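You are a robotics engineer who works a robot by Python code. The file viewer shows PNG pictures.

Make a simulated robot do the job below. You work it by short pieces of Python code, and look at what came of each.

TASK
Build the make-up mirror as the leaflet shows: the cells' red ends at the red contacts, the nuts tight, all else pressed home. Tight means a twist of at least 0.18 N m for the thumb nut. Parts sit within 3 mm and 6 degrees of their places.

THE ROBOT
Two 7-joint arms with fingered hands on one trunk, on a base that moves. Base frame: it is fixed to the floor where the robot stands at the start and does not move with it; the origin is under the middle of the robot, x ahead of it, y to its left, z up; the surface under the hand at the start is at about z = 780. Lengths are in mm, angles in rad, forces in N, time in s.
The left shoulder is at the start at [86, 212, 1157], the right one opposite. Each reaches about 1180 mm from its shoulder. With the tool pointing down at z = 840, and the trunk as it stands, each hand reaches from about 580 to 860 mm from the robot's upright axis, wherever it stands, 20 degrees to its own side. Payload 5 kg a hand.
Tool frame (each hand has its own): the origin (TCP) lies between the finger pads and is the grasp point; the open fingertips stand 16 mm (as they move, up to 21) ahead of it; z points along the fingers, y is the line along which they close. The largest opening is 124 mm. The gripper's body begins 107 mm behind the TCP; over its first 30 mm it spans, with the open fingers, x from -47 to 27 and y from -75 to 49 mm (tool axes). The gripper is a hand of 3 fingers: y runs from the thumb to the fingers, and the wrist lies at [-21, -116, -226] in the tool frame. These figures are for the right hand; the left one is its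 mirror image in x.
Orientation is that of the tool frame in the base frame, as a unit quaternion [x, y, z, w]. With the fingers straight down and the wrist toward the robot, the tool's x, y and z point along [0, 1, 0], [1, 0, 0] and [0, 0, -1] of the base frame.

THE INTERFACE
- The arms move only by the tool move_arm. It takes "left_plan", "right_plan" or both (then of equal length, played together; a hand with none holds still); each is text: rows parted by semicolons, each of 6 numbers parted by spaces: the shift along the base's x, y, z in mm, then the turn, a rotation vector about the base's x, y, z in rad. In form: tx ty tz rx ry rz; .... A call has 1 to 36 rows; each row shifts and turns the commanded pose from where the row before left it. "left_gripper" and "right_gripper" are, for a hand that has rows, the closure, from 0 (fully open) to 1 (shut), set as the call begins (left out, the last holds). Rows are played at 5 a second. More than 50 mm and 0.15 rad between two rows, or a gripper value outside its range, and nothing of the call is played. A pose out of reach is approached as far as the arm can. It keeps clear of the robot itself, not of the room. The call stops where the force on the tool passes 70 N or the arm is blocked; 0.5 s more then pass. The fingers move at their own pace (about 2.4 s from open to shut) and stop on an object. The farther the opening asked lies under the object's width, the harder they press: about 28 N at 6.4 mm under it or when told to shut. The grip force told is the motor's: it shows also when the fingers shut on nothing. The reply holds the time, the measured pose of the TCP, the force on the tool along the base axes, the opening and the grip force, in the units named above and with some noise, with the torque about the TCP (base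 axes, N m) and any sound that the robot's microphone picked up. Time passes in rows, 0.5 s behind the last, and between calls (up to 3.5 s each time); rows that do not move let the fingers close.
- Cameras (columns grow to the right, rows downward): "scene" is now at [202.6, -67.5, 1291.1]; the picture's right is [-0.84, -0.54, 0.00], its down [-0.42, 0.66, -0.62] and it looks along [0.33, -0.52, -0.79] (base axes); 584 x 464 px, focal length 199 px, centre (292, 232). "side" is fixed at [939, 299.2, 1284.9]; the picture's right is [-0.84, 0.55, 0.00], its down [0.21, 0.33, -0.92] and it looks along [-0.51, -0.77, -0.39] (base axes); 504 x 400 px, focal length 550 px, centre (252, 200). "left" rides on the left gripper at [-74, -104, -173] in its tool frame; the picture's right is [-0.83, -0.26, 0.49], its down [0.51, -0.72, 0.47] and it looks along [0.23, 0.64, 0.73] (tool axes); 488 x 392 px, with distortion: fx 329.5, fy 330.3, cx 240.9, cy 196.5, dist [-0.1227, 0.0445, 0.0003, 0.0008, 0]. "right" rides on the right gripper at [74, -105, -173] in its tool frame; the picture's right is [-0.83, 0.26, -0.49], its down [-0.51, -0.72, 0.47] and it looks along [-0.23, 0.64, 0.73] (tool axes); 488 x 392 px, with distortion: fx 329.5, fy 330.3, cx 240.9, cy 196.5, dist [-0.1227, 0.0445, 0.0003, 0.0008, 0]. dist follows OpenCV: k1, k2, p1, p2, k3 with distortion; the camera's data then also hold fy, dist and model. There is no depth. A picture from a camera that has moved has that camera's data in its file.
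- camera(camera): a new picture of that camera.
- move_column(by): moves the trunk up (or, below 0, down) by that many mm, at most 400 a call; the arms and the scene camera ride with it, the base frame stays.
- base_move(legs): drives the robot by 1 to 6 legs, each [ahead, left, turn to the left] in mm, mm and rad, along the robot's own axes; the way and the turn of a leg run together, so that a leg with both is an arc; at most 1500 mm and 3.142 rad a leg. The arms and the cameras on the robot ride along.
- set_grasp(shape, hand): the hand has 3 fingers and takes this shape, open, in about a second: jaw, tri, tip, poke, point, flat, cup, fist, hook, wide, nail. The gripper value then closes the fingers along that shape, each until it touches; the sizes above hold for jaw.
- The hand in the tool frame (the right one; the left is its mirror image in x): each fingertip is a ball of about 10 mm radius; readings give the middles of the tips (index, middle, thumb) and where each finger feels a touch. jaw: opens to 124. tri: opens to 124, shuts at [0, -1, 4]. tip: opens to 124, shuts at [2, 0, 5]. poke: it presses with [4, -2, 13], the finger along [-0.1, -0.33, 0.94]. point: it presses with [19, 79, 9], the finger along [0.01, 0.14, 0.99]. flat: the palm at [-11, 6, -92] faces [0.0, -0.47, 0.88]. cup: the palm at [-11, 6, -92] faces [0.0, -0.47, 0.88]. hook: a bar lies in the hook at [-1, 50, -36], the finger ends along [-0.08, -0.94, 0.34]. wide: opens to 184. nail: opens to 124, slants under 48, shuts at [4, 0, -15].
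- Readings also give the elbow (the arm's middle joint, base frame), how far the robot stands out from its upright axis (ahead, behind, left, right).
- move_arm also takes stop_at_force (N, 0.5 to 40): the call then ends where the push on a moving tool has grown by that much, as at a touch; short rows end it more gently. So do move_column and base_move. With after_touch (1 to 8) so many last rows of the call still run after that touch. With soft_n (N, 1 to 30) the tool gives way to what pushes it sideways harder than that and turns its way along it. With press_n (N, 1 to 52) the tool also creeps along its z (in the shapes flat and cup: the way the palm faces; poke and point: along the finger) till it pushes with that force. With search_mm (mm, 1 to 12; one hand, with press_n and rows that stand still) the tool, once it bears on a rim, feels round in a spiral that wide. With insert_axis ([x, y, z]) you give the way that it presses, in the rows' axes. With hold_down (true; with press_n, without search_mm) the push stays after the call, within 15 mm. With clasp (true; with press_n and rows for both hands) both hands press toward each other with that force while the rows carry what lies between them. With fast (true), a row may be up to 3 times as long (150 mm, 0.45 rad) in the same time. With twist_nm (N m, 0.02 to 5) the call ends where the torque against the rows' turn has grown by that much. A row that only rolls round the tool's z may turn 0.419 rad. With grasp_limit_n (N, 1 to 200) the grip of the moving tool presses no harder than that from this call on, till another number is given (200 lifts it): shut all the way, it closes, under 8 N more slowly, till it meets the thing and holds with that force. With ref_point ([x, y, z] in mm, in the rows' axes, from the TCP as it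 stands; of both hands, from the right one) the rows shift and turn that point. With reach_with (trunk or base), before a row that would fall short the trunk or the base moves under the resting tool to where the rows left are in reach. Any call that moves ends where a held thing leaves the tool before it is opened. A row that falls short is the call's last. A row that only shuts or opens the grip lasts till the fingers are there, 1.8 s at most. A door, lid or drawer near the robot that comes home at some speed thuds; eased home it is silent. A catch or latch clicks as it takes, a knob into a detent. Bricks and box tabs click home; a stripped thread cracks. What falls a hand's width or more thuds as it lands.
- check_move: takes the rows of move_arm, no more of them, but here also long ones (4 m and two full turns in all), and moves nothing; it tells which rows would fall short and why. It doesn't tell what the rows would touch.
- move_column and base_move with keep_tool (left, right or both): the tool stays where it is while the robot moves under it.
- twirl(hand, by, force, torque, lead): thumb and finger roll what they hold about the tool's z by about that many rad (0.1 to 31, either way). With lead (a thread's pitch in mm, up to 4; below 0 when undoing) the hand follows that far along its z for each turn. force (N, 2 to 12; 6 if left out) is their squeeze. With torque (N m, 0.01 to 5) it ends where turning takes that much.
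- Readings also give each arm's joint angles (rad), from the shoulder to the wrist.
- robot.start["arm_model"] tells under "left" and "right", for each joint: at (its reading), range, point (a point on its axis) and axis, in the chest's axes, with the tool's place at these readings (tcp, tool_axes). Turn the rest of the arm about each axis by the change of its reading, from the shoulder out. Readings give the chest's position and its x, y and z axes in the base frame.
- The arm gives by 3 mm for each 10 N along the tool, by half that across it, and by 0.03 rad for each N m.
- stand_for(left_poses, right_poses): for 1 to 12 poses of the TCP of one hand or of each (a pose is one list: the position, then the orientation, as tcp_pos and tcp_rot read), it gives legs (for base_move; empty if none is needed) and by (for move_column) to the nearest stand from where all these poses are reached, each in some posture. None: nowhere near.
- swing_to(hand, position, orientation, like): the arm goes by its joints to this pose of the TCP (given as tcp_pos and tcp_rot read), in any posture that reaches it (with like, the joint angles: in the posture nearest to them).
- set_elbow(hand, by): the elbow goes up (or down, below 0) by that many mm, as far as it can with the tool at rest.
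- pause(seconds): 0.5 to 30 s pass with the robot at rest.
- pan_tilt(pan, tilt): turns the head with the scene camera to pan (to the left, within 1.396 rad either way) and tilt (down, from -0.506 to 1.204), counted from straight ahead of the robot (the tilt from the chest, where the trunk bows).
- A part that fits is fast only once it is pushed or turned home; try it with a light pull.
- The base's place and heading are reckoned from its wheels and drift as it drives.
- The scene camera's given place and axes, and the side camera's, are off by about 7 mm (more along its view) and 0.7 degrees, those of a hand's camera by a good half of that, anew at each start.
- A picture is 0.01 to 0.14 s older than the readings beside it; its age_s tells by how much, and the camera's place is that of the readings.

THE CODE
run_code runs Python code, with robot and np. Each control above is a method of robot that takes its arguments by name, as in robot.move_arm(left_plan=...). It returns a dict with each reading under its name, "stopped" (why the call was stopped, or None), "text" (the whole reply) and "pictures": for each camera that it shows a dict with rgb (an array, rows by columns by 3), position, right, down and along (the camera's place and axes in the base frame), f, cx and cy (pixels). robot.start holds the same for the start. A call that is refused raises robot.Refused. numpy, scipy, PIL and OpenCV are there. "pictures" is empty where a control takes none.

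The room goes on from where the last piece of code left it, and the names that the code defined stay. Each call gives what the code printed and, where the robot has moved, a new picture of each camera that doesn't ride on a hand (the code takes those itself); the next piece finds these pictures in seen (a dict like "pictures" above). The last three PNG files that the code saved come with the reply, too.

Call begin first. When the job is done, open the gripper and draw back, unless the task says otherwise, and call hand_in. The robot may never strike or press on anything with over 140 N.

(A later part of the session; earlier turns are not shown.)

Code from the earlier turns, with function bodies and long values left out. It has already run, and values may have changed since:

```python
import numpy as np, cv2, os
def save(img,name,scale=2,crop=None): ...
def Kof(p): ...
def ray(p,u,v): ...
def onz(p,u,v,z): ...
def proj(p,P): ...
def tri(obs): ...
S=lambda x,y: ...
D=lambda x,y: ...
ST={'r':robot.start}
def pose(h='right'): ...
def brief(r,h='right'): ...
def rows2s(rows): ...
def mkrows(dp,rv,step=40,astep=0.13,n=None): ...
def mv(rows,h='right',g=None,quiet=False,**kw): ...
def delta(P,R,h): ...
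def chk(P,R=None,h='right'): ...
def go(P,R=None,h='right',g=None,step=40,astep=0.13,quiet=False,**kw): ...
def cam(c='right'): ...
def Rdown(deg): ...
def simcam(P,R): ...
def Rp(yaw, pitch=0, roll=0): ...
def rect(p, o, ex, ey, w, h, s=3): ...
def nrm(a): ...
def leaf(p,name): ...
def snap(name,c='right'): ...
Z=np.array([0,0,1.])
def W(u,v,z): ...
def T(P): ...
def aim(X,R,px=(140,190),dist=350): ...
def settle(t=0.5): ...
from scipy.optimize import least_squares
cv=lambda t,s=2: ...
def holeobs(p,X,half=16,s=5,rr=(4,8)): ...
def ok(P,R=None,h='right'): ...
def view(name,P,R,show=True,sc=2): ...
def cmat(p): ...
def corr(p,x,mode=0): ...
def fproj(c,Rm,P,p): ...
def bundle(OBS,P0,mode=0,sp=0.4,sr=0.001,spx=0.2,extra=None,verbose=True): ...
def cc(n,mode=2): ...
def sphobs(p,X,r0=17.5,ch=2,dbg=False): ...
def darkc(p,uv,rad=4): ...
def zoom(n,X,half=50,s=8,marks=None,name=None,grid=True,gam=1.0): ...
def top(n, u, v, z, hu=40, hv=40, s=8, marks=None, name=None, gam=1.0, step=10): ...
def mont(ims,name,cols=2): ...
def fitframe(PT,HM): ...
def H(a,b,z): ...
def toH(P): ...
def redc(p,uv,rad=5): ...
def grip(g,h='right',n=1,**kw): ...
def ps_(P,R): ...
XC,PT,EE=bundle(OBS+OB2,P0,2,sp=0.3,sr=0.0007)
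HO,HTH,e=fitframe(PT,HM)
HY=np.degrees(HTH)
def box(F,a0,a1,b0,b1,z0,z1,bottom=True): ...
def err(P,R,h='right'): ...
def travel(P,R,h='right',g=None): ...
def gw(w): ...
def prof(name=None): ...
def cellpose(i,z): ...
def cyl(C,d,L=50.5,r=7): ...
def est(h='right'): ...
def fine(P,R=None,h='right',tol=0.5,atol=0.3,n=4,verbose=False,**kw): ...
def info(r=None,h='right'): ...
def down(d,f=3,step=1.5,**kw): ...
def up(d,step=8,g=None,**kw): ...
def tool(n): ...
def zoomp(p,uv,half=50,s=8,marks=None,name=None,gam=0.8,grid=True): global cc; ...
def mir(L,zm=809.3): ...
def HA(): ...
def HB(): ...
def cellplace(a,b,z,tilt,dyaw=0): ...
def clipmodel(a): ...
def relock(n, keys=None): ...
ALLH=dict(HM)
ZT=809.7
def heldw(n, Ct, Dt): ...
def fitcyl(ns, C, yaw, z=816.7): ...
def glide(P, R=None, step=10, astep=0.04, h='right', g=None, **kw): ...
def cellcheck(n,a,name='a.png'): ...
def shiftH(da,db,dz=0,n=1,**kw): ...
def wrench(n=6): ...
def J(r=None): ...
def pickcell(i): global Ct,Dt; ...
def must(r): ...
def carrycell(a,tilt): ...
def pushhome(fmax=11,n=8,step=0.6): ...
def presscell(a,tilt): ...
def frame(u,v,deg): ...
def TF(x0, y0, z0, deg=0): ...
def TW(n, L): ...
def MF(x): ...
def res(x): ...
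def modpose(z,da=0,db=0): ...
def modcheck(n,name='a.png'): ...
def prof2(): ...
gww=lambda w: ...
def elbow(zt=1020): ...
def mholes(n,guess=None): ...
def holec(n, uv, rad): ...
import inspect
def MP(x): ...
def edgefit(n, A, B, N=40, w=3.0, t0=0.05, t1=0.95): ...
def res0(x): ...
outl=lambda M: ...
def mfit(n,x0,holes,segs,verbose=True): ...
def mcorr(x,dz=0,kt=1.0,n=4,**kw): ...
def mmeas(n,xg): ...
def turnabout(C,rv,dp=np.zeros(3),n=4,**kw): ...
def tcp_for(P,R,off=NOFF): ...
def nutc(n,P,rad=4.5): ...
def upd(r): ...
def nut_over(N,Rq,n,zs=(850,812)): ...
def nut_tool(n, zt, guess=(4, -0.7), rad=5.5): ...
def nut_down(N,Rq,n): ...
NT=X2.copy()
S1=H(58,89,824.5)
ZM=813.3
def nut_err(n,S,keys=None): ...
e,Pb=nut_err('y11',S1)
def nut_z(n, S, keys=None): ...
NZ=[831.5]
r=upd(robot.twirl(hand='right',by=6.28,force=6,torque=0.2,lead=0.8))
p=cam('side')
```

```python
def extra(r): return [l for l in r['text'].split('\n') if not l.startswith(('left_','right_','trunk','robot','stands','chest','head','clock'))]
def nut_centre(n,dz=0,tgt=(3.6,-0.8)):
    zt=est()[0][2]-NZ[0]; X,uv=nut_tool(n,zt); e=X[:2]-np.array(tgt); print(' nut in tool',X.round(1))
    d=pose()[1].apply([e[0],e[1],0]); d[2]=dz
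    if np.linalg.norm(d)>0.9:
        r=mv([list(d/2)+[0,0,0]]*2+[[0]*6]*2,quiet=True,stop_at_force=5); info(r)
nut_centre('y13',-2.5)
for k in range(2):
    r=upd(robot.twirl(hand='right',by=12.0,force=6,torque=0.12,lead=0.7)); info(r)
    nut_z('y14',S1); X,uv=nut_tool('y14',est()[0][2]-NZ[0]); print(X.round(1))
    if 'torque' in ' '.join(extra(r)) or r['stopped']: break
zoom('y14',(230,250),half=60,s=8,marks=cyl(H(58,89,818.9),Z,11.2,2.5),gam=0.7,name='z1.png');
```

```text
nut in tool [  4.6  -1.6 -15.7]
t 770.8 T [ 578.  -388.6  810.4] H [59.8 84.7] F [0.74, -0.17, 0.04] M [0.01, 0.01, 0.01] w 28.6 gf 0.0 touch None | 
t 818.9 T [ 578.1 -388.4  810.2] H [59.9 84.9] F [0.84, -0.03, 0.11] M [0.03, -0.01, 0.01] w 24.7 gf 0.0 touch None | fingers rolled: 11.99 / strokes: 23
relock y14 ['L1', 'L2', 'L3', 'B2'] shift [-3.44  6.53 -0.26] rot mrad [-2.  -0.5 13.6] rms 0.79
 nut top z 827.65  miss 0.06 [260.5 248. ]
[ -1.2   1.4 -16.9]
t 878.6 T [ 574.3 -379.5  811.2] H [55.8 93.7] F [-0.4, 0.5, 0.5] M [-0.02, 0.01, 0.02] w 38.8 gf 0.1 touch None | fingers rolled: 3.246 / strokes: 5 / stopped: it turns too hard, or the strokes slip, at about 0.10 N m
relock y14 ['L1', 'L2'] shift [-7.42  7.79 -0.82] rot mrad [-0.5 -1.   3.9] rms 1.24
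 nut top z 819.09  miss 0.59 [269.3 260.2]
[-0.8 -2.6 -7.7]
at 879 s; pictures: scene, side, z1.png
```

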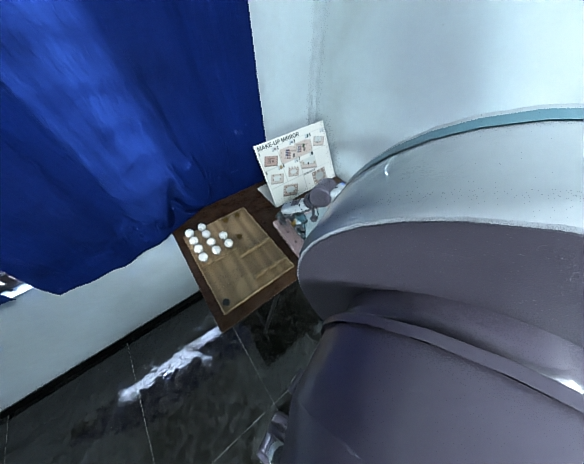

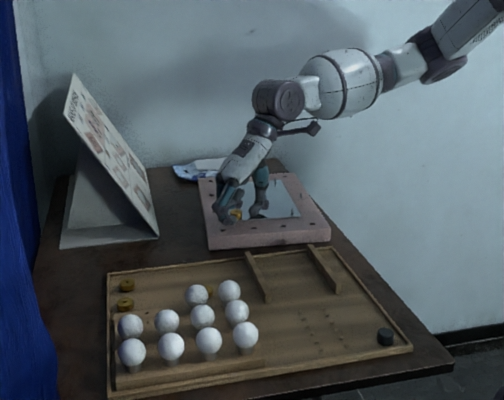

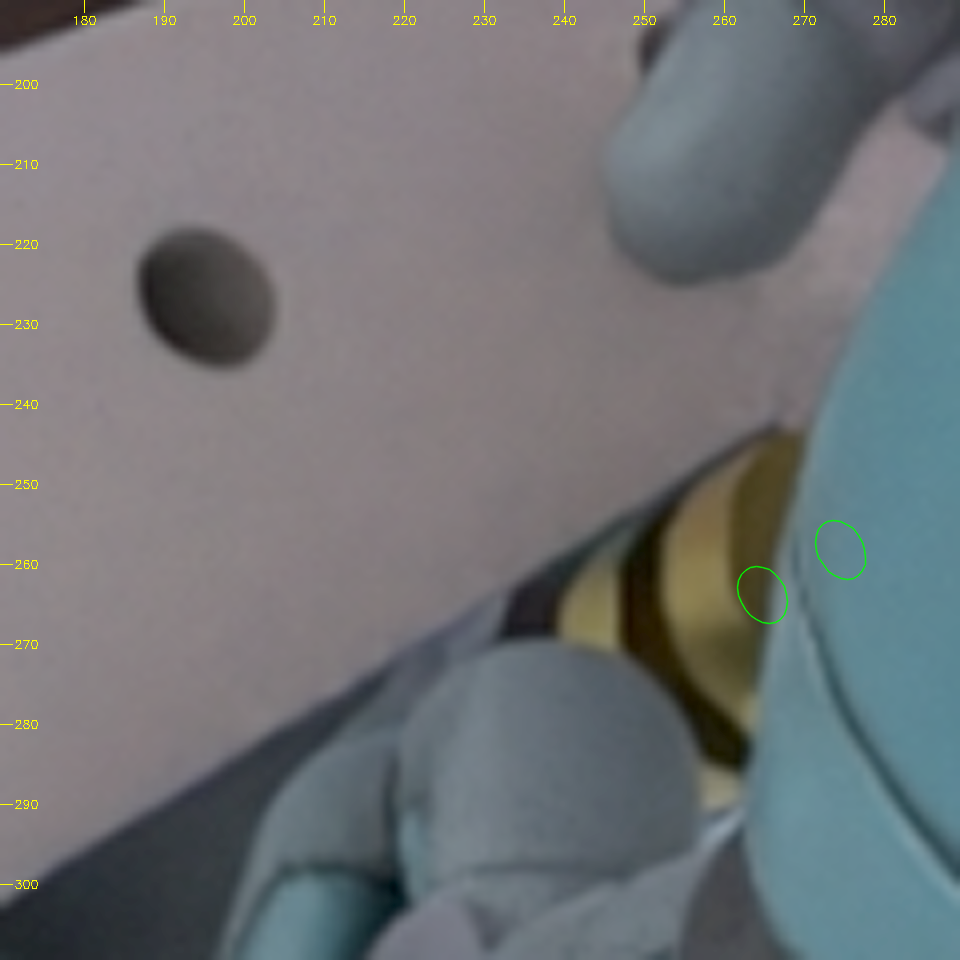

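```python
info(); J(); print((pose()[1]*Rp(0).inv()).as_rotvec(degrees=True).round(1), ST['r']['right_fingertips'])
must(up(12,step=3,stop_at_force=3)); must(up(50,step=15))
Rn=Rp(HY)
view('y15',H(0,20,930),Rn)
p=cam('side'); save(p['rgb'],'side.png',2)
```

```text
t 879.1 T [ 574.4 -379.5  811.3] H [56.  93.7] F [-0.54, -0.23, 0.01] M [-0.01, 0.02, 0.03] w 38.8 gf 0.1 touch None | 
   J [-0.454, 0.827, 0.424, 1.96, 1.021, -0.84, -0.209] elbow [  61. -591. 1095.]
[-0.5 -0.8 10.3] [[4.2, 28.8, -14.1], [-13.1, -5.3, -57.0], [2.7, -30.8, -16.0]]
t 880.3 T [ 573.8 -379.2  822.7] H [55.3 93.9] F [-0.5, 0.0, 0.6] M [-0.01, -0.03, -0.01] w 38.8 gf 0.0 touch None | 
t 881.4 T [ 575.2 -378.9  874.2] H [56.7 94.3] F [-0.6, -0.2, 0.8] M [0.02, 0.04, -0.01] w 38.8 gf 0.1 touch None | 
y15 [ 514.5 -451.6  930.3] elbow [ -26. -558. 1083.] None
at 883 s; pictures: scene, side, y15.png, side.png
```

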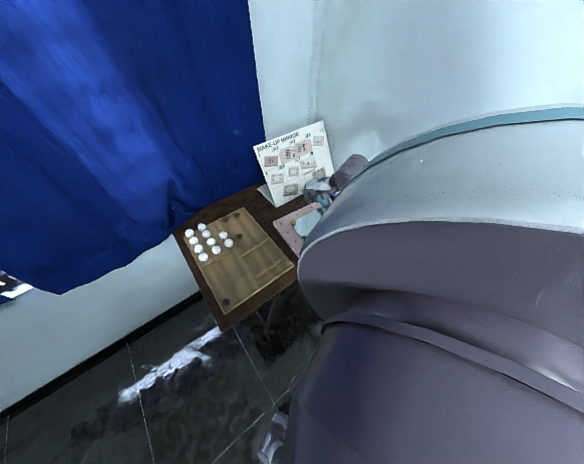

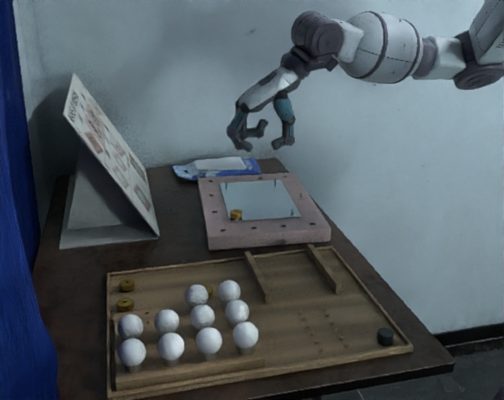

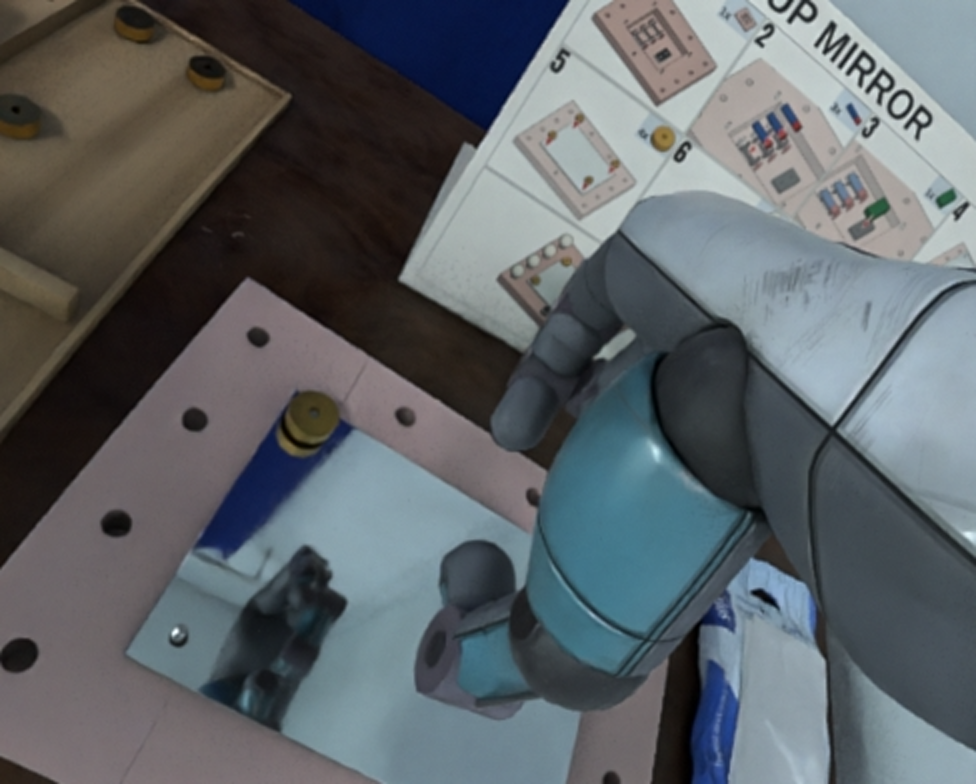

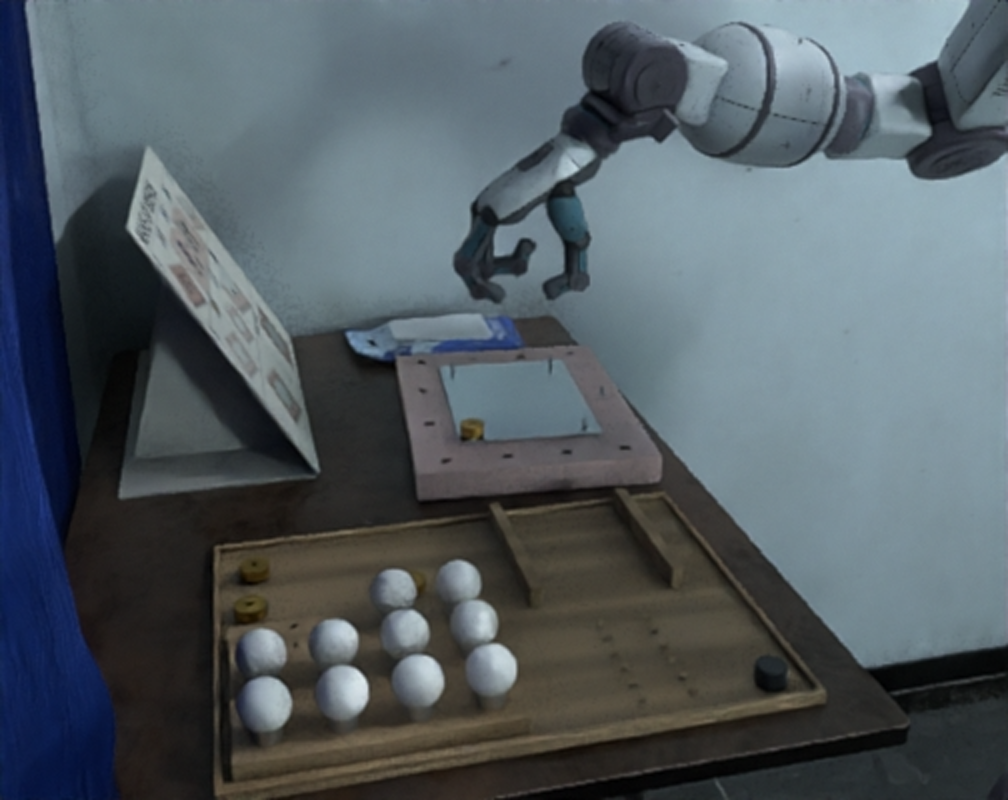

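```python
HO0,HTH0=HO.copy(),HTH
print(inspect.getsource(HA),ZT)
def hfit(ns,apply=True,half=20,keys=None):
    global HO,HTH,HY
    if isinstance(ns,str): ns=[ns]
    ob=[]
    for n in ns:
        EE.pop(n,None); p=cc(n)
        for k,ab in ALLH.items():
            if keys is not None and k not in keys: continue
            o=holeobs(p,H(*ab,ZT),half=half)
            if o is not None: ob.append((k,np.array(ab,float),onz(p,*o[0],ZT)[:2],o[1]))
    if len(ob)<2: print('too few holes',[o[0] for o in ob]); return None
    def res(x): 
        c,s=np.cos(x[2]),np.sin(x[2]); return np.concatenate([x[:2]+np.array([[c,-s],[s,c]])@ab-P for k,ab,P,_ in ob])
    s=least_squares(res,np.r_[HO,HTH],loss='soft_l1',f_scale=0.4)
    print('hfit',[o[0] for o in ob],'moved',T(np.r_[s.x[:2]-HO,0])[:2].round(1),round(np.degrees(s.x[2]-HTH),2),'| from start',T(np.r_[s.x[:2]-HO0,0])[:2].round(1),round(np.degrees(s.x[2]-HTH0),2),'max res',np.abs(res(s.x)).max().round(2))
    if apply: HO=s.x[:2].copy(); HTH=s.x[2]; HY=np.degrees(HTH)
    return s.x
hfit('y15',half=26); hfit('y15')
S1=H(58,89,824.5); NZ=[827]
p=cc('y15')
a=zoom('y15',H(58,89,820),half=25,s=14,marks=cyl(H(58,89,821.5),Z,9,12)+[H(58,89,826)],gam=0.7)
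b=top('y15',*T(H(0,-150,0))[:2],805,hu=100,hv=100,s=3.5,gam=0.8,step=20)
mont([a,b],'z1.png')
```

```text
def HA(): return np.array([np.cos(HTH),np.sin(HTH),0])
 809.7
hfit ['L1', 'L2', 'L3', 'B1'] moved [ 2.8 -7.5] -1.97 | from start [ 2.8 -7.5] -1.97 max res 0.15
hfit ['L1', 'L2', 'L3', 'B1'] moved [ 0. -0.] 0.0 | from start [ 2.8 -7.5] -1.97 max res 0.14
at 883 s; pictures: z1.png
```

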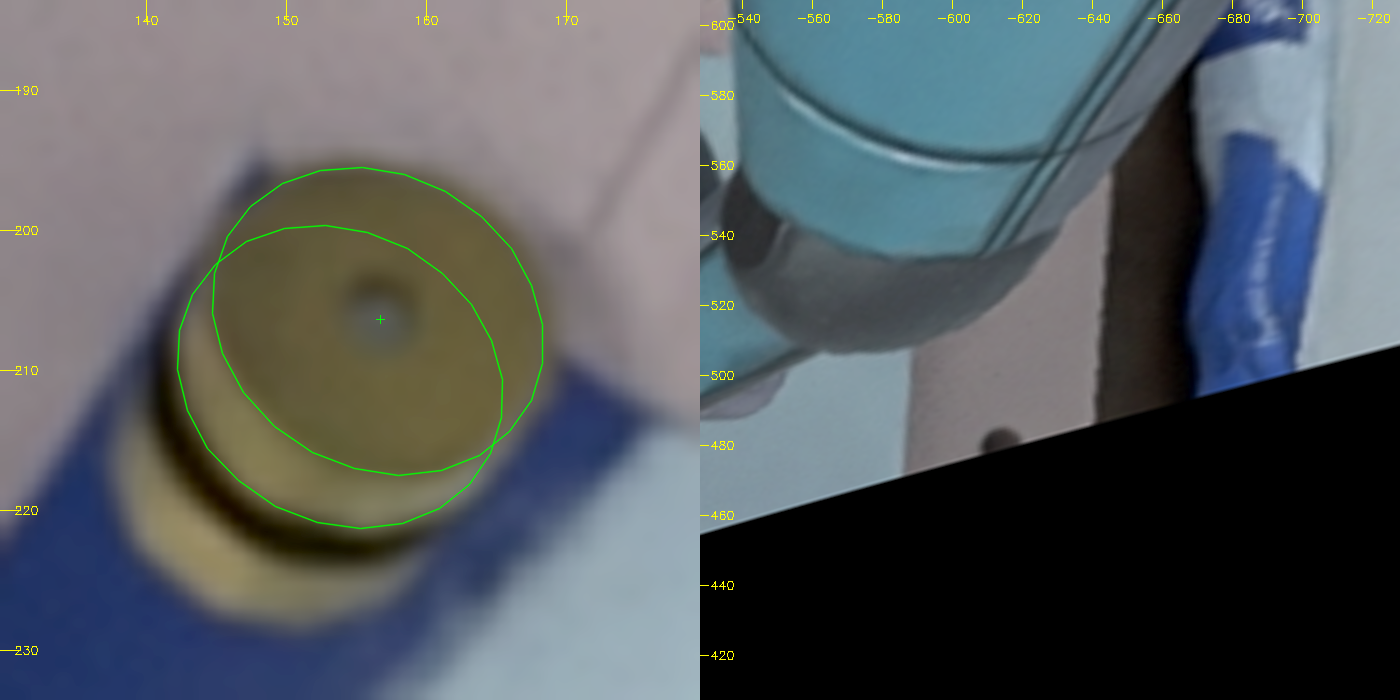

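```python
NTG=np.array([4.8,-1.8])
def nut_meas(n,ab,keys=None,fit=True):
    settle(); snap(n)
    if fit: hfit(n,keys=keys)
    S=H(*ab,0); p=cc(n); o=np.array(p['position'])
    im=p['rgb'].astype(float); uv0=proj(p,np.r_[S[:2],NZ[0]])[0]
    try: uv=holec(n,uv0,5.5)
    except Exception: uv=uv0
    _,d=ray(p,*uv); t=(S[:2]-o[:2])@d[:2]/(d[:2]@d[:2]); P=o+t*d; miss=np.linalg.norm(P[:2]-S[:2])
    if miss<1.2 and abs(P[2]-NZ[0])<3.5: NZ[0]=P[2]
    q=tool(n); Rw=cmat(p)*cmat(q).inv(); X=q['position']+Rw.inv().apply(np.r_[S[:2],NZ[0]]-o)
    print('  nut top z %.2f miss %.2f'%(P[2],miss),'in tool',X.round(1),'px',uv.round(1))
    return X
def nut_fix(X,ztcp=None,tol=0.8):
    e=X[:2]-NTG; d=pose()[1].apply([e[0],e[1],0]); d[2]=0 if ztcp is None else ztcp-est()[0][2]
    if np.linalg.norm(d)>tol:
        k=max(2,int(np.linalg.norm(d)/2)+1); r=mv([list(d/k)+[0,0,0]]*k+[[0]*6]*2,quiet=True,stop_at_force=4); info(r); return True
    return False
ab=(58,89); Rs=Rp(-15); NZ=[826.5]
travel(tcp_for(H(*ab,860),Rs,np.r_[NTG,0]),Rs,g=gw(36))
must(go(tcp_for(H(*ab,826),Rs,np.r_[NTG,0]),Rs,step=8,quiet=True)); X=nut_meas('y16',ab)
nut_fix(X,812); X=nut_meas('y16',ab); nut_fix(X,809.3); X=nut_meas('y16',ab)
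r=upd(robot.twirl(hand='right',by=3.0,force=3.5,lead=0.1)); info(r)
X=nut_meas('y17',ab)
zoom('y17',(230,250),half=60,s=8,marks=cyl(H(58,89,818.9),Z,11.2,2.5),gam=0.7,name='z1.png');
```

```text
hfit ['L1', 'L2', 'L3', 'R3', 'B2'] moved [-0.7  0. ] -0.16 | from start [ 2.  -7.4] -2.13 max res 0.55
  nut top z 826.94 miss 0.11 in tool [ 4.2 -1.3 -0.8] px [237.4 254.4]
t 888.9 T [ 582.6 -398.2  810.7] H [59.4 84.9] F [-0.32, 0.18, 0.31] M [0.02, 0.02, 0.0] w 35.5 gf 0.0 touch None | 
hfit ['L1', 'L2', 'L3', 'R3', 'B2'] moved [0.7 0.4] 0.06 | from start [ 2.7 -7. ] -2.08 max res 0.57
  nut top z 827.17 miss 0.29 in tool [  5.   -0.4 -16. ] px [249.  244.8]
t 890.5 T [ 584.5 -397.5  809.5] H [60.6 85.2] F [0.1, -0.1, 0.25] M [-0.01, 0.0, -0.03] w 35.4 gf 0.0 touch None | 
hfit ['L1', 'L2', 'L3', 'R3', 'B2'] moved [0.3 0.1] -0.02 | from start [ 3.  -6.9] -2.1 max res 0.46
  nut top z 827.22 miss 0.01 in tool [  4.9  -1.9 -17.8] px [249.8 245.4]
t 910.0 T [ 584.9 -399.5  810.6] H [60.9 83.1] F [-0.01, -0.17, 0.35] M [-0.02, -0.02, 0.02] w 28.3 gf 0.1 touch None | fingers rolled: 2.95 / strokes: 8
hfit ['L1', 'L2', 'R3', 'B2'] moved [ 0.4 -1.3] 0.03 | from start [ 3.5 -8.1] -2.07 max res 0.47
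  nut top z 826.85 miss 0.10 in tool [  4.8  -1.8 -16.5] px [248.9 246. ]
at 910 s; pictures: scene, side, z1.png
```

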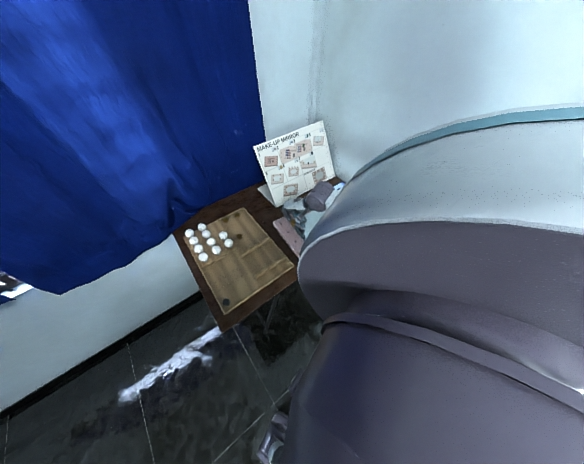

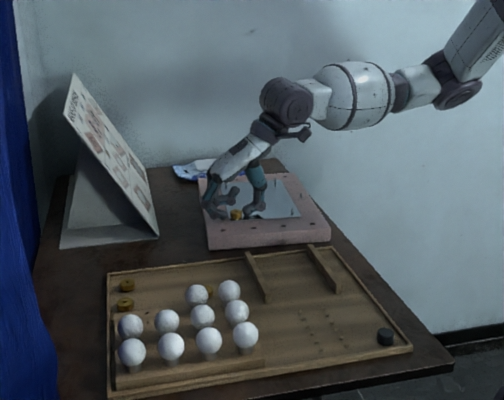

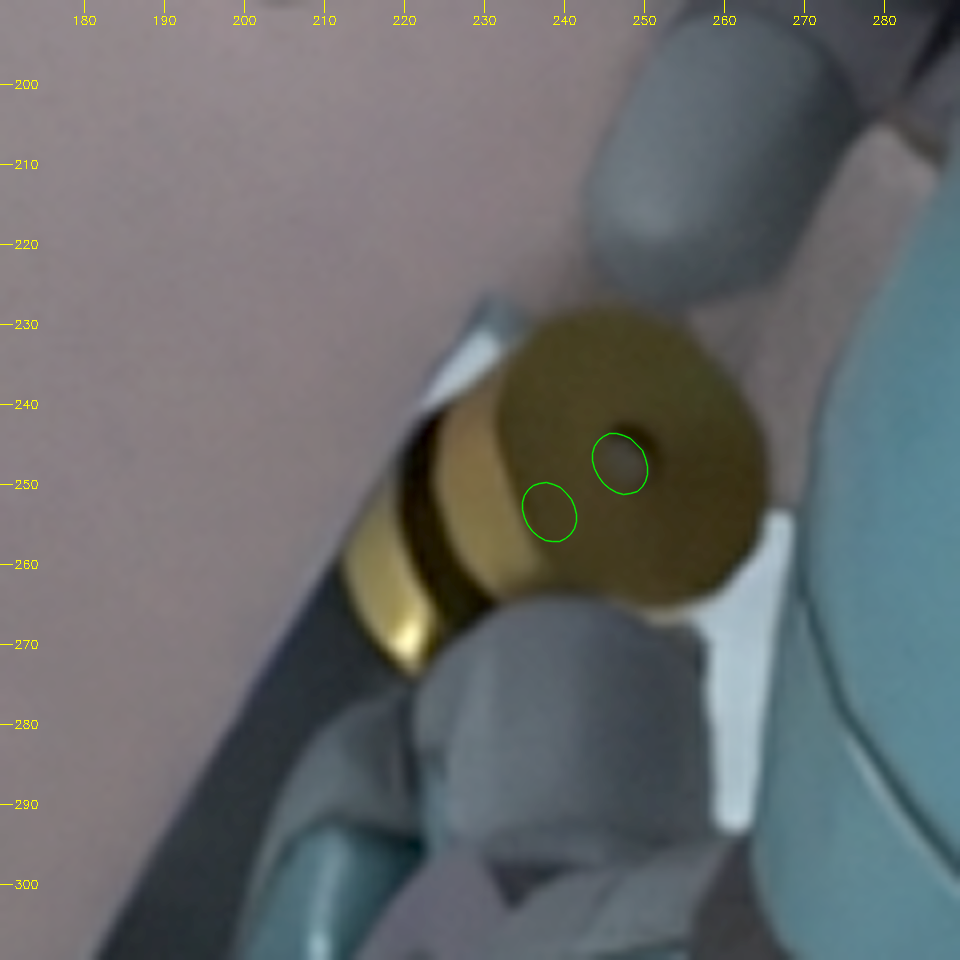

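```python
def yawnow():
    y=pose()[1].apply([0,1,0]); return np.degrees(np.arctan2(y[1],y[0]))
def turn_nut(ang,X,step=0.1,**kw):
    # ang<0: clockwise from above; X: the nut's axis in the tool frame
    n=int(np.ceil(abs(ang)/step)); ref=pose()[1].apply([X[0],X[1],0])
    return mv([[0,0,0,0,0,ang/n]]*n+[[0]*6],quiet=True,ref_point=[float(v) for v in ref],**kw)
for yw in (45,30,-50,-70,-90): print(yw,ok(tcp_for(H(*ab,809.5),Rp(yw),np.r_[NTG,0]),Rp(yw)))
grip(gw(38),n=1)
r=turn_nut(np.radians(25-yawnow()),X,step=0.14,stop_at_force=5); info(r); J()
X=nut_meas('y18',ab); 
if nut_fix(X,809.3): X=nut_meas('y18',ab)
r=grip(1.0,n=6,grasp_limit_n=9); info(r); settle(); info()
X=nut_meas('y18',ab)
r=turn_nut(-np.radians(80),X,twist_nm=0.1); info(r); print(yawnow()); J()
X=nut_meas('y19',ab); info()
zoom('y19',(244,196),half=196,s=3,gam=0.7,name='z1.png',grid=False);
```

```text
45 True
30 True
-50 True
-70 True
-90 True
t 912.7 T [ 586.3 -395.8  811. ] H [61.6 88.1] F [-1.4, -0.5, 0.0] M [-0.05, 0.01, -0.04] w 37.5 gf 0.0 touch None | 
   J [-0.476, 1.0, 0.379, 1.833, 1.391, -0.784, -0.586] elbow [ 110. -622. 1147.]
hfit ['L1', 'L2'] moved [-1.7  0.3] 0.01 | from start [ 1.7 -7.8] -2.06 max res 0.13
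  nut top z 826.90 miss 0.26 in tool [  4.6  -1.8 -15.8] px [248.3 246.4]
t 914.2 T [ 587.2 -394.7  808.9] H [64.1 89.1] F [-0.02, 0.6, 0.1] M [0.0, 0.03, -0.01] w 37.5 gf 0.1 touch None | 
hfit ['L1', 'L2'] moved [0.9 0.1] 0.04 | from start [ 2.7 -7.7] -2.02 max res 0.11
  nut top z 826.94 miss 0.16 in tool [  4.6  -2.8 -17.8] px [249.7 246.7]
t 917.0 T [ 587.3 -394.4  809. ] H [63.3 89.1] F [1.63, 0.82, 0.69] M [0.03, -0.08, 0.03] w 25.1 gf 9.2 touch [[2.9, 15.8, -5.5], None, [4.8, -15.9, -17.2]] | 
t 917.6 T [ 587.3 -394.4  809. ] H [63.3 89.1] F [2.54, 0.9, 1.18] M [0.04, -0.08, 0.02] w 25.1 gf 9.4 touch [[3.9, 15.7, -4.8], None, [5.4, -16.2, -16.8]] | 
hfit ['L1', 'L2'] moved [0.1 0. ] 0.01 | from start [ 2.7 -7.7] -2.0 max res 0.14
  nut top z 826.89 miss 0.11 in tool [  4.8  -3.  -17.6] px [249.3 247. ]
t 921.6 T [ 583.5 -405.   809. ] H [60.3 78.2] F [-4.2, -4.0, 1.1] M [0.08, -0.08, 0.12] w 16.7 gf 8.5 touch [[7.1, 9.1, -13.9], None, [6.0, -14.6, -17.5]] | stopped in row 11 (right hand): the torque grew by the amount asked; the commanded pose is now the measured one
-32.76830532335355
   J [-0.302, 0.579, 0.436, 2.049, 0.38, -1.15, 0.56] elbow [  36. -504. 1002.]
hfit ['L2', 'L3', 'R2'] moved [ 0.3 -0.5] -0.13 | from start [ 3.  -8.1] -2.13 max res 0.33
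  nut top z 827.55 miss 0.26 in tool [ 10.5  -2.7 -18.2] px [241.9 241.5]
t 922.1 T [ 583.4 -405.1  809.1] H [59.7 78.8] F [-3.77, -4.77, 0.41] M [0.05, -0.07, 0.14] w 16.7 gf 9.0 touch [[6.4, 8.1, -14.6], None, [6.4, -13.9, -16.6]] |
at 922 s; pictures: scene, side, z1.png
```

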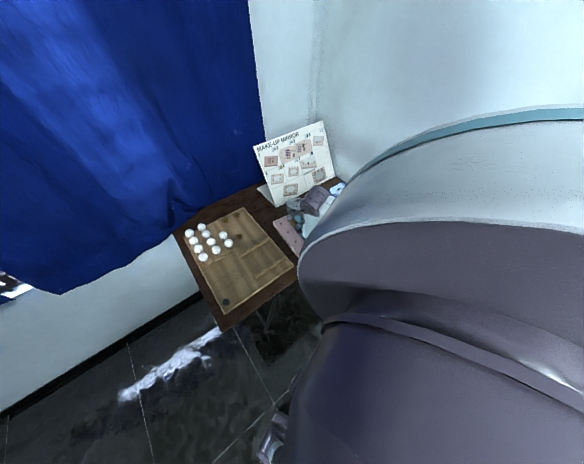

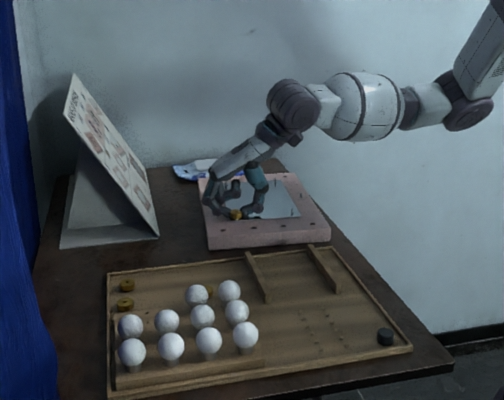

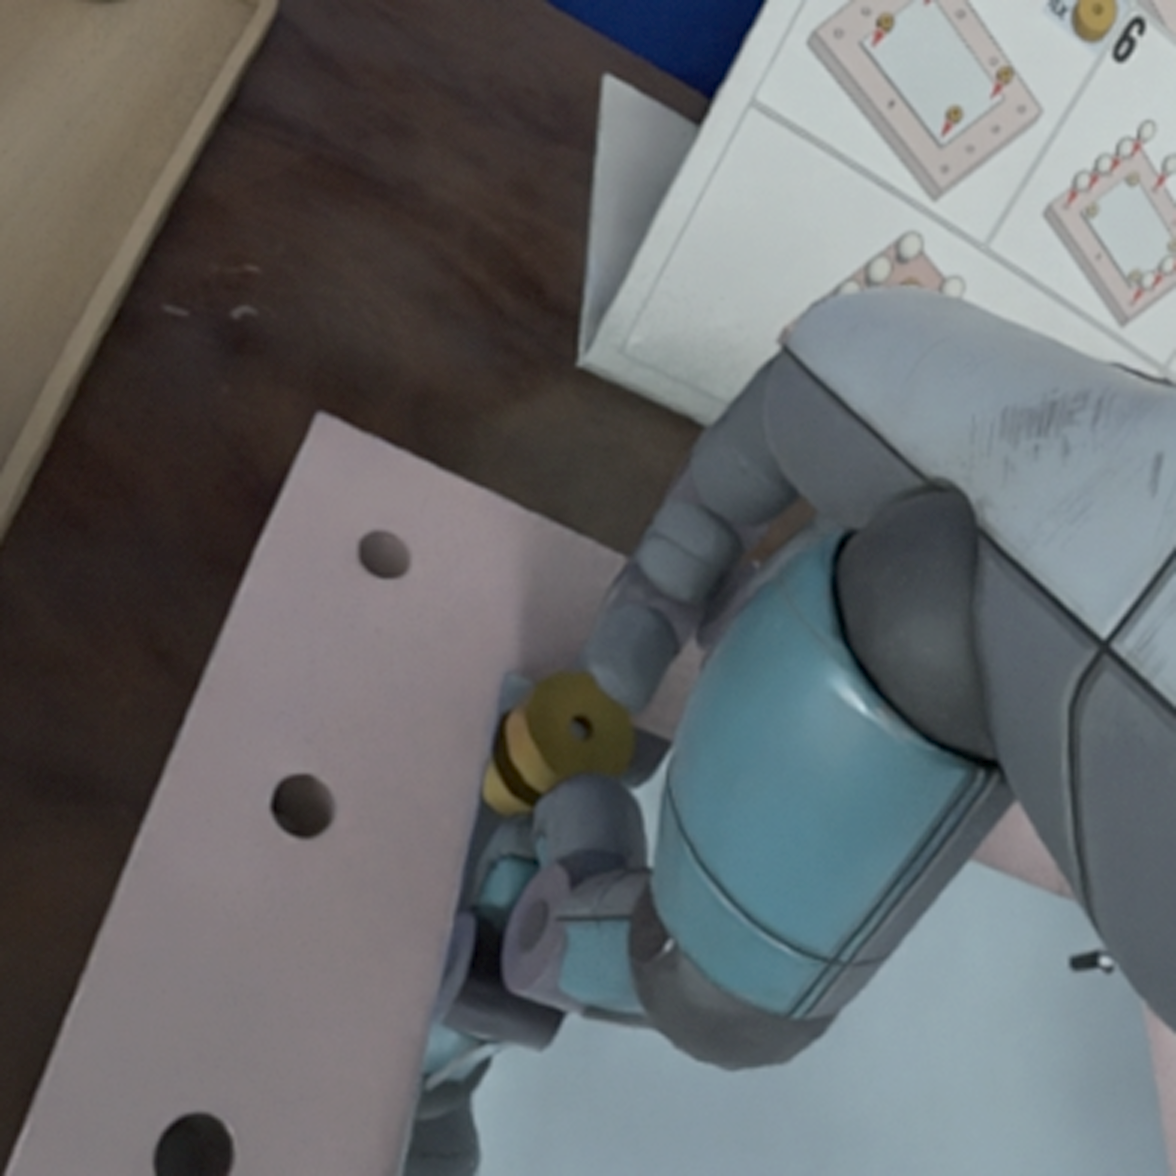

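```python
grip(gw(38),n=2); info()
must(up(8,step=4))
Rs=Rp(-15,3)
def nut_go(ab,Rs,z):
    # put the pinch's middle (tool z=-15) on the stud's axis, the TCP at height z
    P=H(*ab,0)-Rs.apply([NTG[0],NTG[1],-15]); P[2]=z; return P
must(go(nut_go(ab,Rs,816),Rs,step=5,astep=0.08,quiet=True)); X=nut_meas('y20',ab)
nut_fix(X,811); X=nut_meas('y20',ab)
if nut_fix(X,811,1.0): X=nut_meas('y20',ab)
for k in range(2):
    r=upd(robot.twirl(hand='right',by=4.0,force=4,lead=0.1)); info(r)
    X=nut_meas('y21',ab)
    if 'stopped' in r['text'] or np.linalg.norm(X[:2]-NTG)>2.5: break
zoom('y21',(230,250),half=60,s=8,marks=cyl(H(58,89,818.9),Z,11.2,2.5),gam=0.7,name='z1.png');
```

```text
t 924.7 T [ 581.5 -406.   808.7] H [57.9 77.7] F [-0.18, -0.66, 1.02] M [0.02, 0.02, -0.06] w 38.9 gf 0.1 touch [None, None, [2.1, -27.9, -5.5]] | 
t 925.6 T [ 582.9 -402.6  816.7] H [59.  81.2] F [0.7, 0.2, -0.4] M [-0.02, -0.02, -0.01] w 38.8 gf 0.1 touch None | 
hfit ['L1', 'L2', 'L3', 'R3', 'B2'] moved [-0.5  0.6] 0.08 | from start [ 2.4 -7.6] -2.06 max res 0.66
  nut top z 825.60 miss 0.01 in tool [ 6.1 -3.  -8.9] px [240.6 251. ]
t 928.7 T [ 584.3 -399.   811.5] H [60.8 84.3] F [-0.08, -0.13, 0.2] M [0.0, -0.01, -0.02] w 38.6 gf 0.0 touch None | 
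hfit ['L1', 'L2', 'L3', 'R3', 'B2'] moved [ 0.3 -0.3] 0.03 | from start [ 2.7 -7.8] -2.03 max res 0.47
  nut top z 827.41 miss 0.12 in tool [  4.9  -1.  -16. ] px [248.6 245.2]
t 944.6 T [ 584.7 -398.8  811.5] H [60.9 84.7] F [0.39, -0.36, 0.14] M [0.01, 0.03, 0.02] w 27.8 gf 0.0 touch None | fingers rolled: 3.683 / strokes: 6 / stopped: it turns too hard, or the strokes slip, at about 0.09 N m
hfit ['L1', 'L2', 'L3', 'R3', 'B2'] moved [0.1 0. ] 0.02 | from start [ 2.8 -7.8] -2.01 max res 0.43
  nut top z 827.10 miss 0.04 in tool [  4.7  -1.2 -15.7] px [248.7 246. ]
at 945 s; pictures: scene, side, z1.png
```

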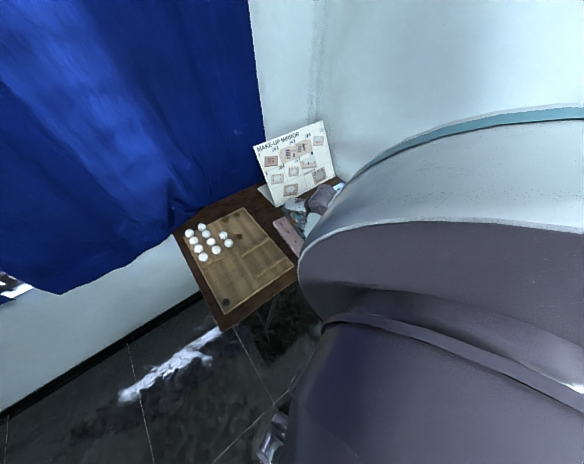

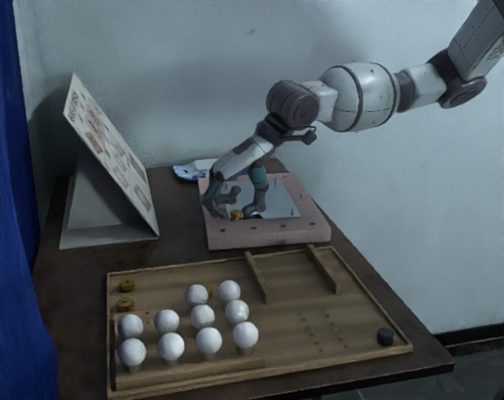

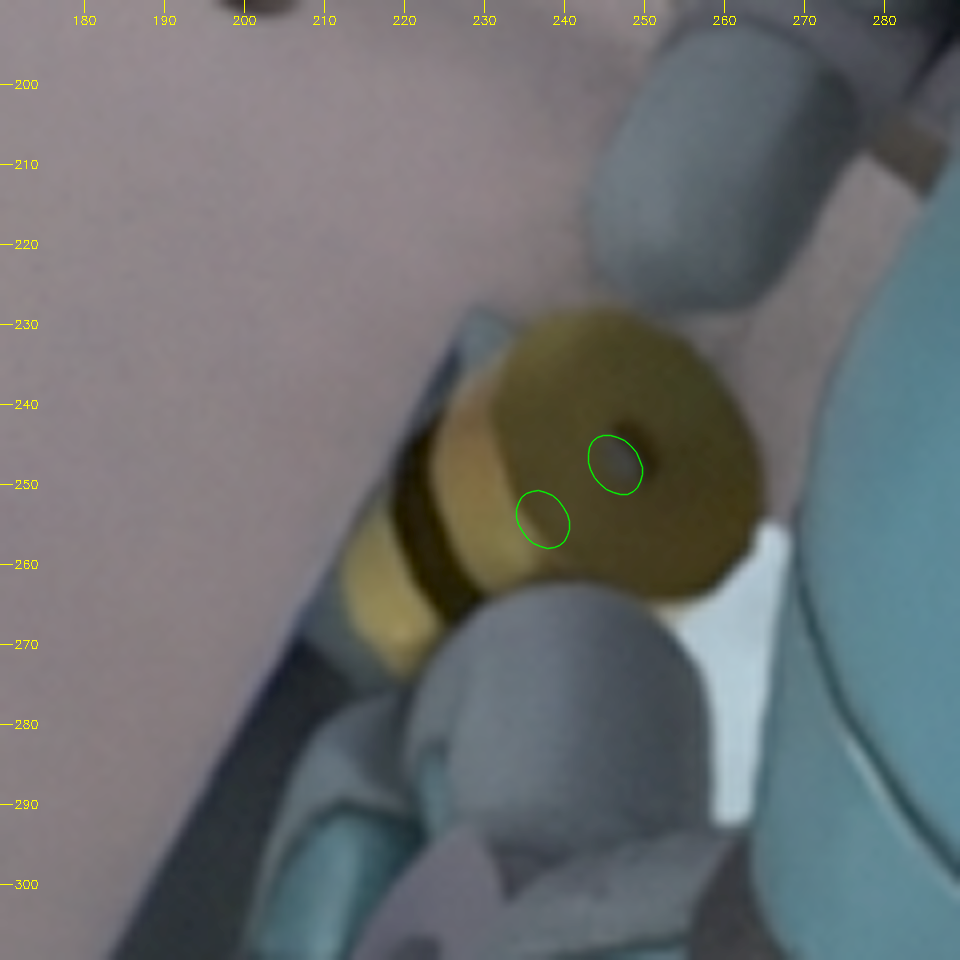

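```python
def twist(X,n=4):
    # mean torque about the nut's axis (positive: against clockwise turning)
    Fs=[];Ms=[]
    for i in range(n):
        r=settle(0.5); Fs.append(r['right_mean force']); Ms.append(r['right_moment'])
    F=np.mean(Fs,0);M=np.mean(Ms,0); o=pose()[1].apply(X)/1000
    t=M[2]-np.cross(o,F)[2]; print('  twist %.3f'%t,'Mz',np.round([m[2] for m in Ms],2),'F tool',pose()[1].inv().apply(F).round(1),'yaw %.1f'%yawnow(),r['right_fingertips'][0],r['right_fingertips'][2],'gf',r['right_grip_force']); return t,F
twist(X)
r=grip(1.0,n=6,grasp_limit_n=22); info(r); t,F=twist(X)
for k in range(4):
    r=turn_nut(-0.12,X,step=0.02,twist_nm=max(0.05,0.27-t)); info(r); t,F=twist(X)
    if t>0.22 or np.linalg.norm(F[:2])>7: break
X=nut_meas('y22',ab)
zoom('y22',(240,250),half=60,s=8,gam=0.7,name='z1.png');
```

```text
twist -0.002 Mz [-0.01  0.02 -0.04  0.02] F tool [-0.1  0.1 -0.1] yaw -15.5 [4.1, 24.8, -13.6] [2.7, -25.4, -17.4] gf 0.1
t 949.1 T [ 584.6 -398.9  811.5] H [60.8 84.6] F [-0.04, -0.09, -0.1] M [-0.02, 0.03, 0.02] w 18.0 gf 9.9 touch [[3.6, 11.0, -14.9], None, [5.0, -14.5, -15.6]] | 
  twist 0.041 Mz [0.07 0.05 0.01 0.04] F tool [-0.4 -0.2 -0. ] yaw -15.5 [5.8, 17.6, -14.8] [2.7, -21.9, -17.1] gf 9.9
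t 953.0 T [ 583.2 -398.5  810.1] H [59.4 84.9] F [-0.8, 0.3, 0.3] M [-0.02, -0.07, 0.13] w 17.8 gf 22.1 touch [[1.9, 10.3, -15.9], None, [3.9, -14.7, -17.3]] | 
  twist 0.147 Mz [0.17 0.1  0.15 0.18] F tool [ 0.4 -0.9  0.1] yaw -21.7 [5.6, 16.8, -15.6] [1.8, -21.3, -17.2] gf 22.3
t 956.5 T [ 583.8 -399.   809.9] H [60.  84.4] F [0.1, -1.3, 0.7] M [0.02, -0.03, 0.16] w 17.8 gf 22.1 touch [[4.4, 10.9, -15.4], None, [4.6, -14.5, -16.9]] | 
  twist 0.160 Mz [0.17 0.16 0.17 0.16] F tool [-1.1 -0.5  0.1] yaw -28.8 [5.6, 16.8, -15.6] [3.4, -20.8, -17.9] gf 22.2
t 960.1 T [ 583.2 -399.   809.7] H [59.5 84.4] F [2.3, -3.5, 0.0] M [0.05, 0.0, 0.17] w 17.4 gf 21.9 touch [[3.3, 10.8, -14.6], None, [5.4, -13.6, -17.0]] | 
  twist 0.176 Mz [0.19 0.16 0.15 0.16] F tool [-1.1  2.9  0.1] yaw -35.8 [5.6, 16.8, -15.6] [3.4, -20.8, -17.9] gf 22.1
t 963.6 T [ 582.7 -398.9  809.7] H [58.9 84.5] F [1.2, -3.4, 0.0] M [0.0, -0.03, 0.18] w 17.4 gf 22.2 touch [[2.9, 10.4, -14.7], None, [5.5, -14.3, -17.6]] | 
  twist 0.203 Mz [0.17 0.2  0.19 0.21] F tool [-1.4  2.8  0.2] yaw -42.6 [5.6, 16.8, -15.6] [3.4, -20.8, -17.9] gf 21.7
hfit ['L2', 'L3'] moved [0.3 0.4] -0.02 | from start [ 3.1 -7.5] -2.03 max res 0.03
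  nut top z 827.40 miss 0.10 in tool [  4.5  -1.  -16.8] px [249.8 245. ]
at 966 s; pictures: scene, side, z1.png
```

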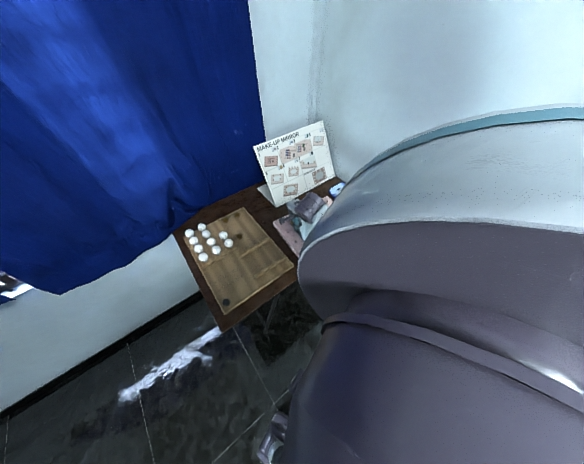

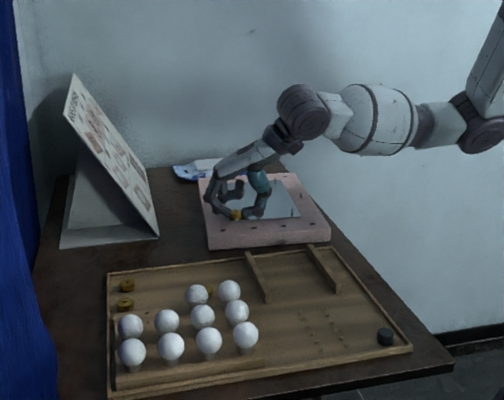

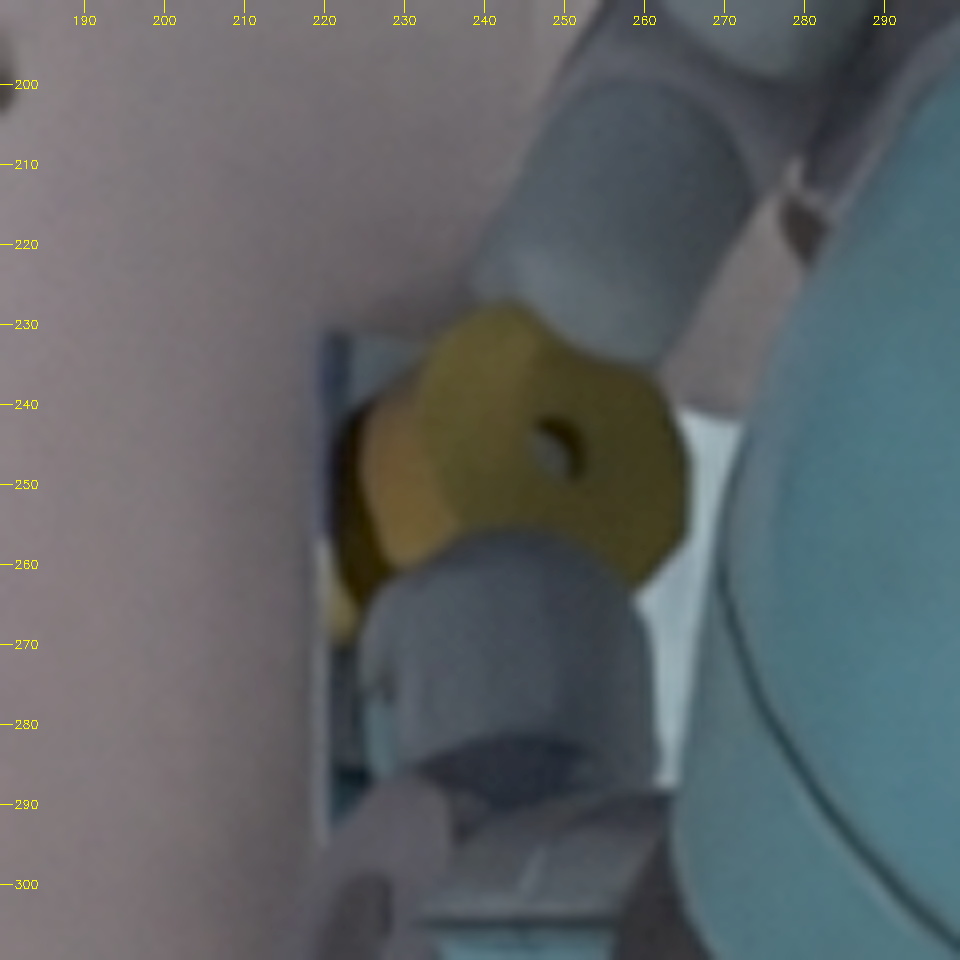

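```python
for k in range(4):
    r=turn_nut(-0.12,X,step=0.02,twist_nm=0.12); info(r); t,F=twist(X,5)
    if t>0.25 or np.linalg.norm(F[:2])>7: break
J()
X=nut_meas('y22',ab)
```

```text
t 967.8 T [ 581.8 -399.1  810.9] H [57.8 83.8] F [3.9, -2.7, 0.6] M [0.0, 0.02, 0.18] w 17.5 gf 22.3 touch [[4.1, 10.7, -15.3], None, [5.2, -14.2, -16.9]] | 
  twist 0.213 Mz [0.19 0.18 0.19 0.2  0.19] F tool [1.6 4.4 0.2] yaw -49.6 [5.6, 16.8, -15.6] [3.4, -20.8, -17.9] gf 21.5
t 972.0 T [ 581.5 -398.9  811.3] H [57.4 84. ] F [0.3, -2.9, 0.2] M [0.03, -0.04, 0.21] w 17.2 gf 21.9 touch [[3.4, 10.8, -14.6], None, [4.3, -14.2, -17.0]] | 
  twist 0.247 Mz [0.22 0.28 0.21 0.26 0.25] F tool [-0.4  0.9  0.1] yaw -56.1 [4.8, 17.3, -13.9] [3.2, -21.6, -17.1] gf 21.6
t 976.0 T [ 580.5 -398.2  810.7] H [56.4 84.7] F [1.0, -1.8, 0.3] M [0.03, 0.0, 0.21] w 17.3 gf 21.8 touch [[2.6, 10.9, -14.7], None, [4.6, -13.7, -17.8]] | 
  twist 0.232 Mz [0.22 0.25 0.21 0.2  0.22] F tool [0.1 2.6 0.1] yaw -63.0 [4.8, 17.3, -13.9] [3.2, -21.6, -17.1] gf 22.0
t 980.1 T [ 580.9 -397.8  811.1] H [56.8 85. ] F [-0.3, -3.7, 0.8] M [0.0, 0.0, 0.26] w 17.2 gf 21.5 touch [[3.0, 12.1, -15.0], None, [4.0, -14.3, -17.3]] | 
  twist 0.268 Mz [0.23 0.27 0.25 0.26 0.26] F tool [-1.   3.6 -0.3] yaw -70.1 [4.8, 17.3, -13.9] [3.2, -20.9, -17.1] gf 21.4
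   J [-0.079, 0.29, 0.401, 2.084, -0.195, -1.508, 0.941] elbow [  57. -365.  914.]
too few holes []
  nut top z 827.13 miss 0.45 in tool [  4.1  -1.5 -16.7] px [249.7 245.5]
at 983 s; pictures: scene, side
```

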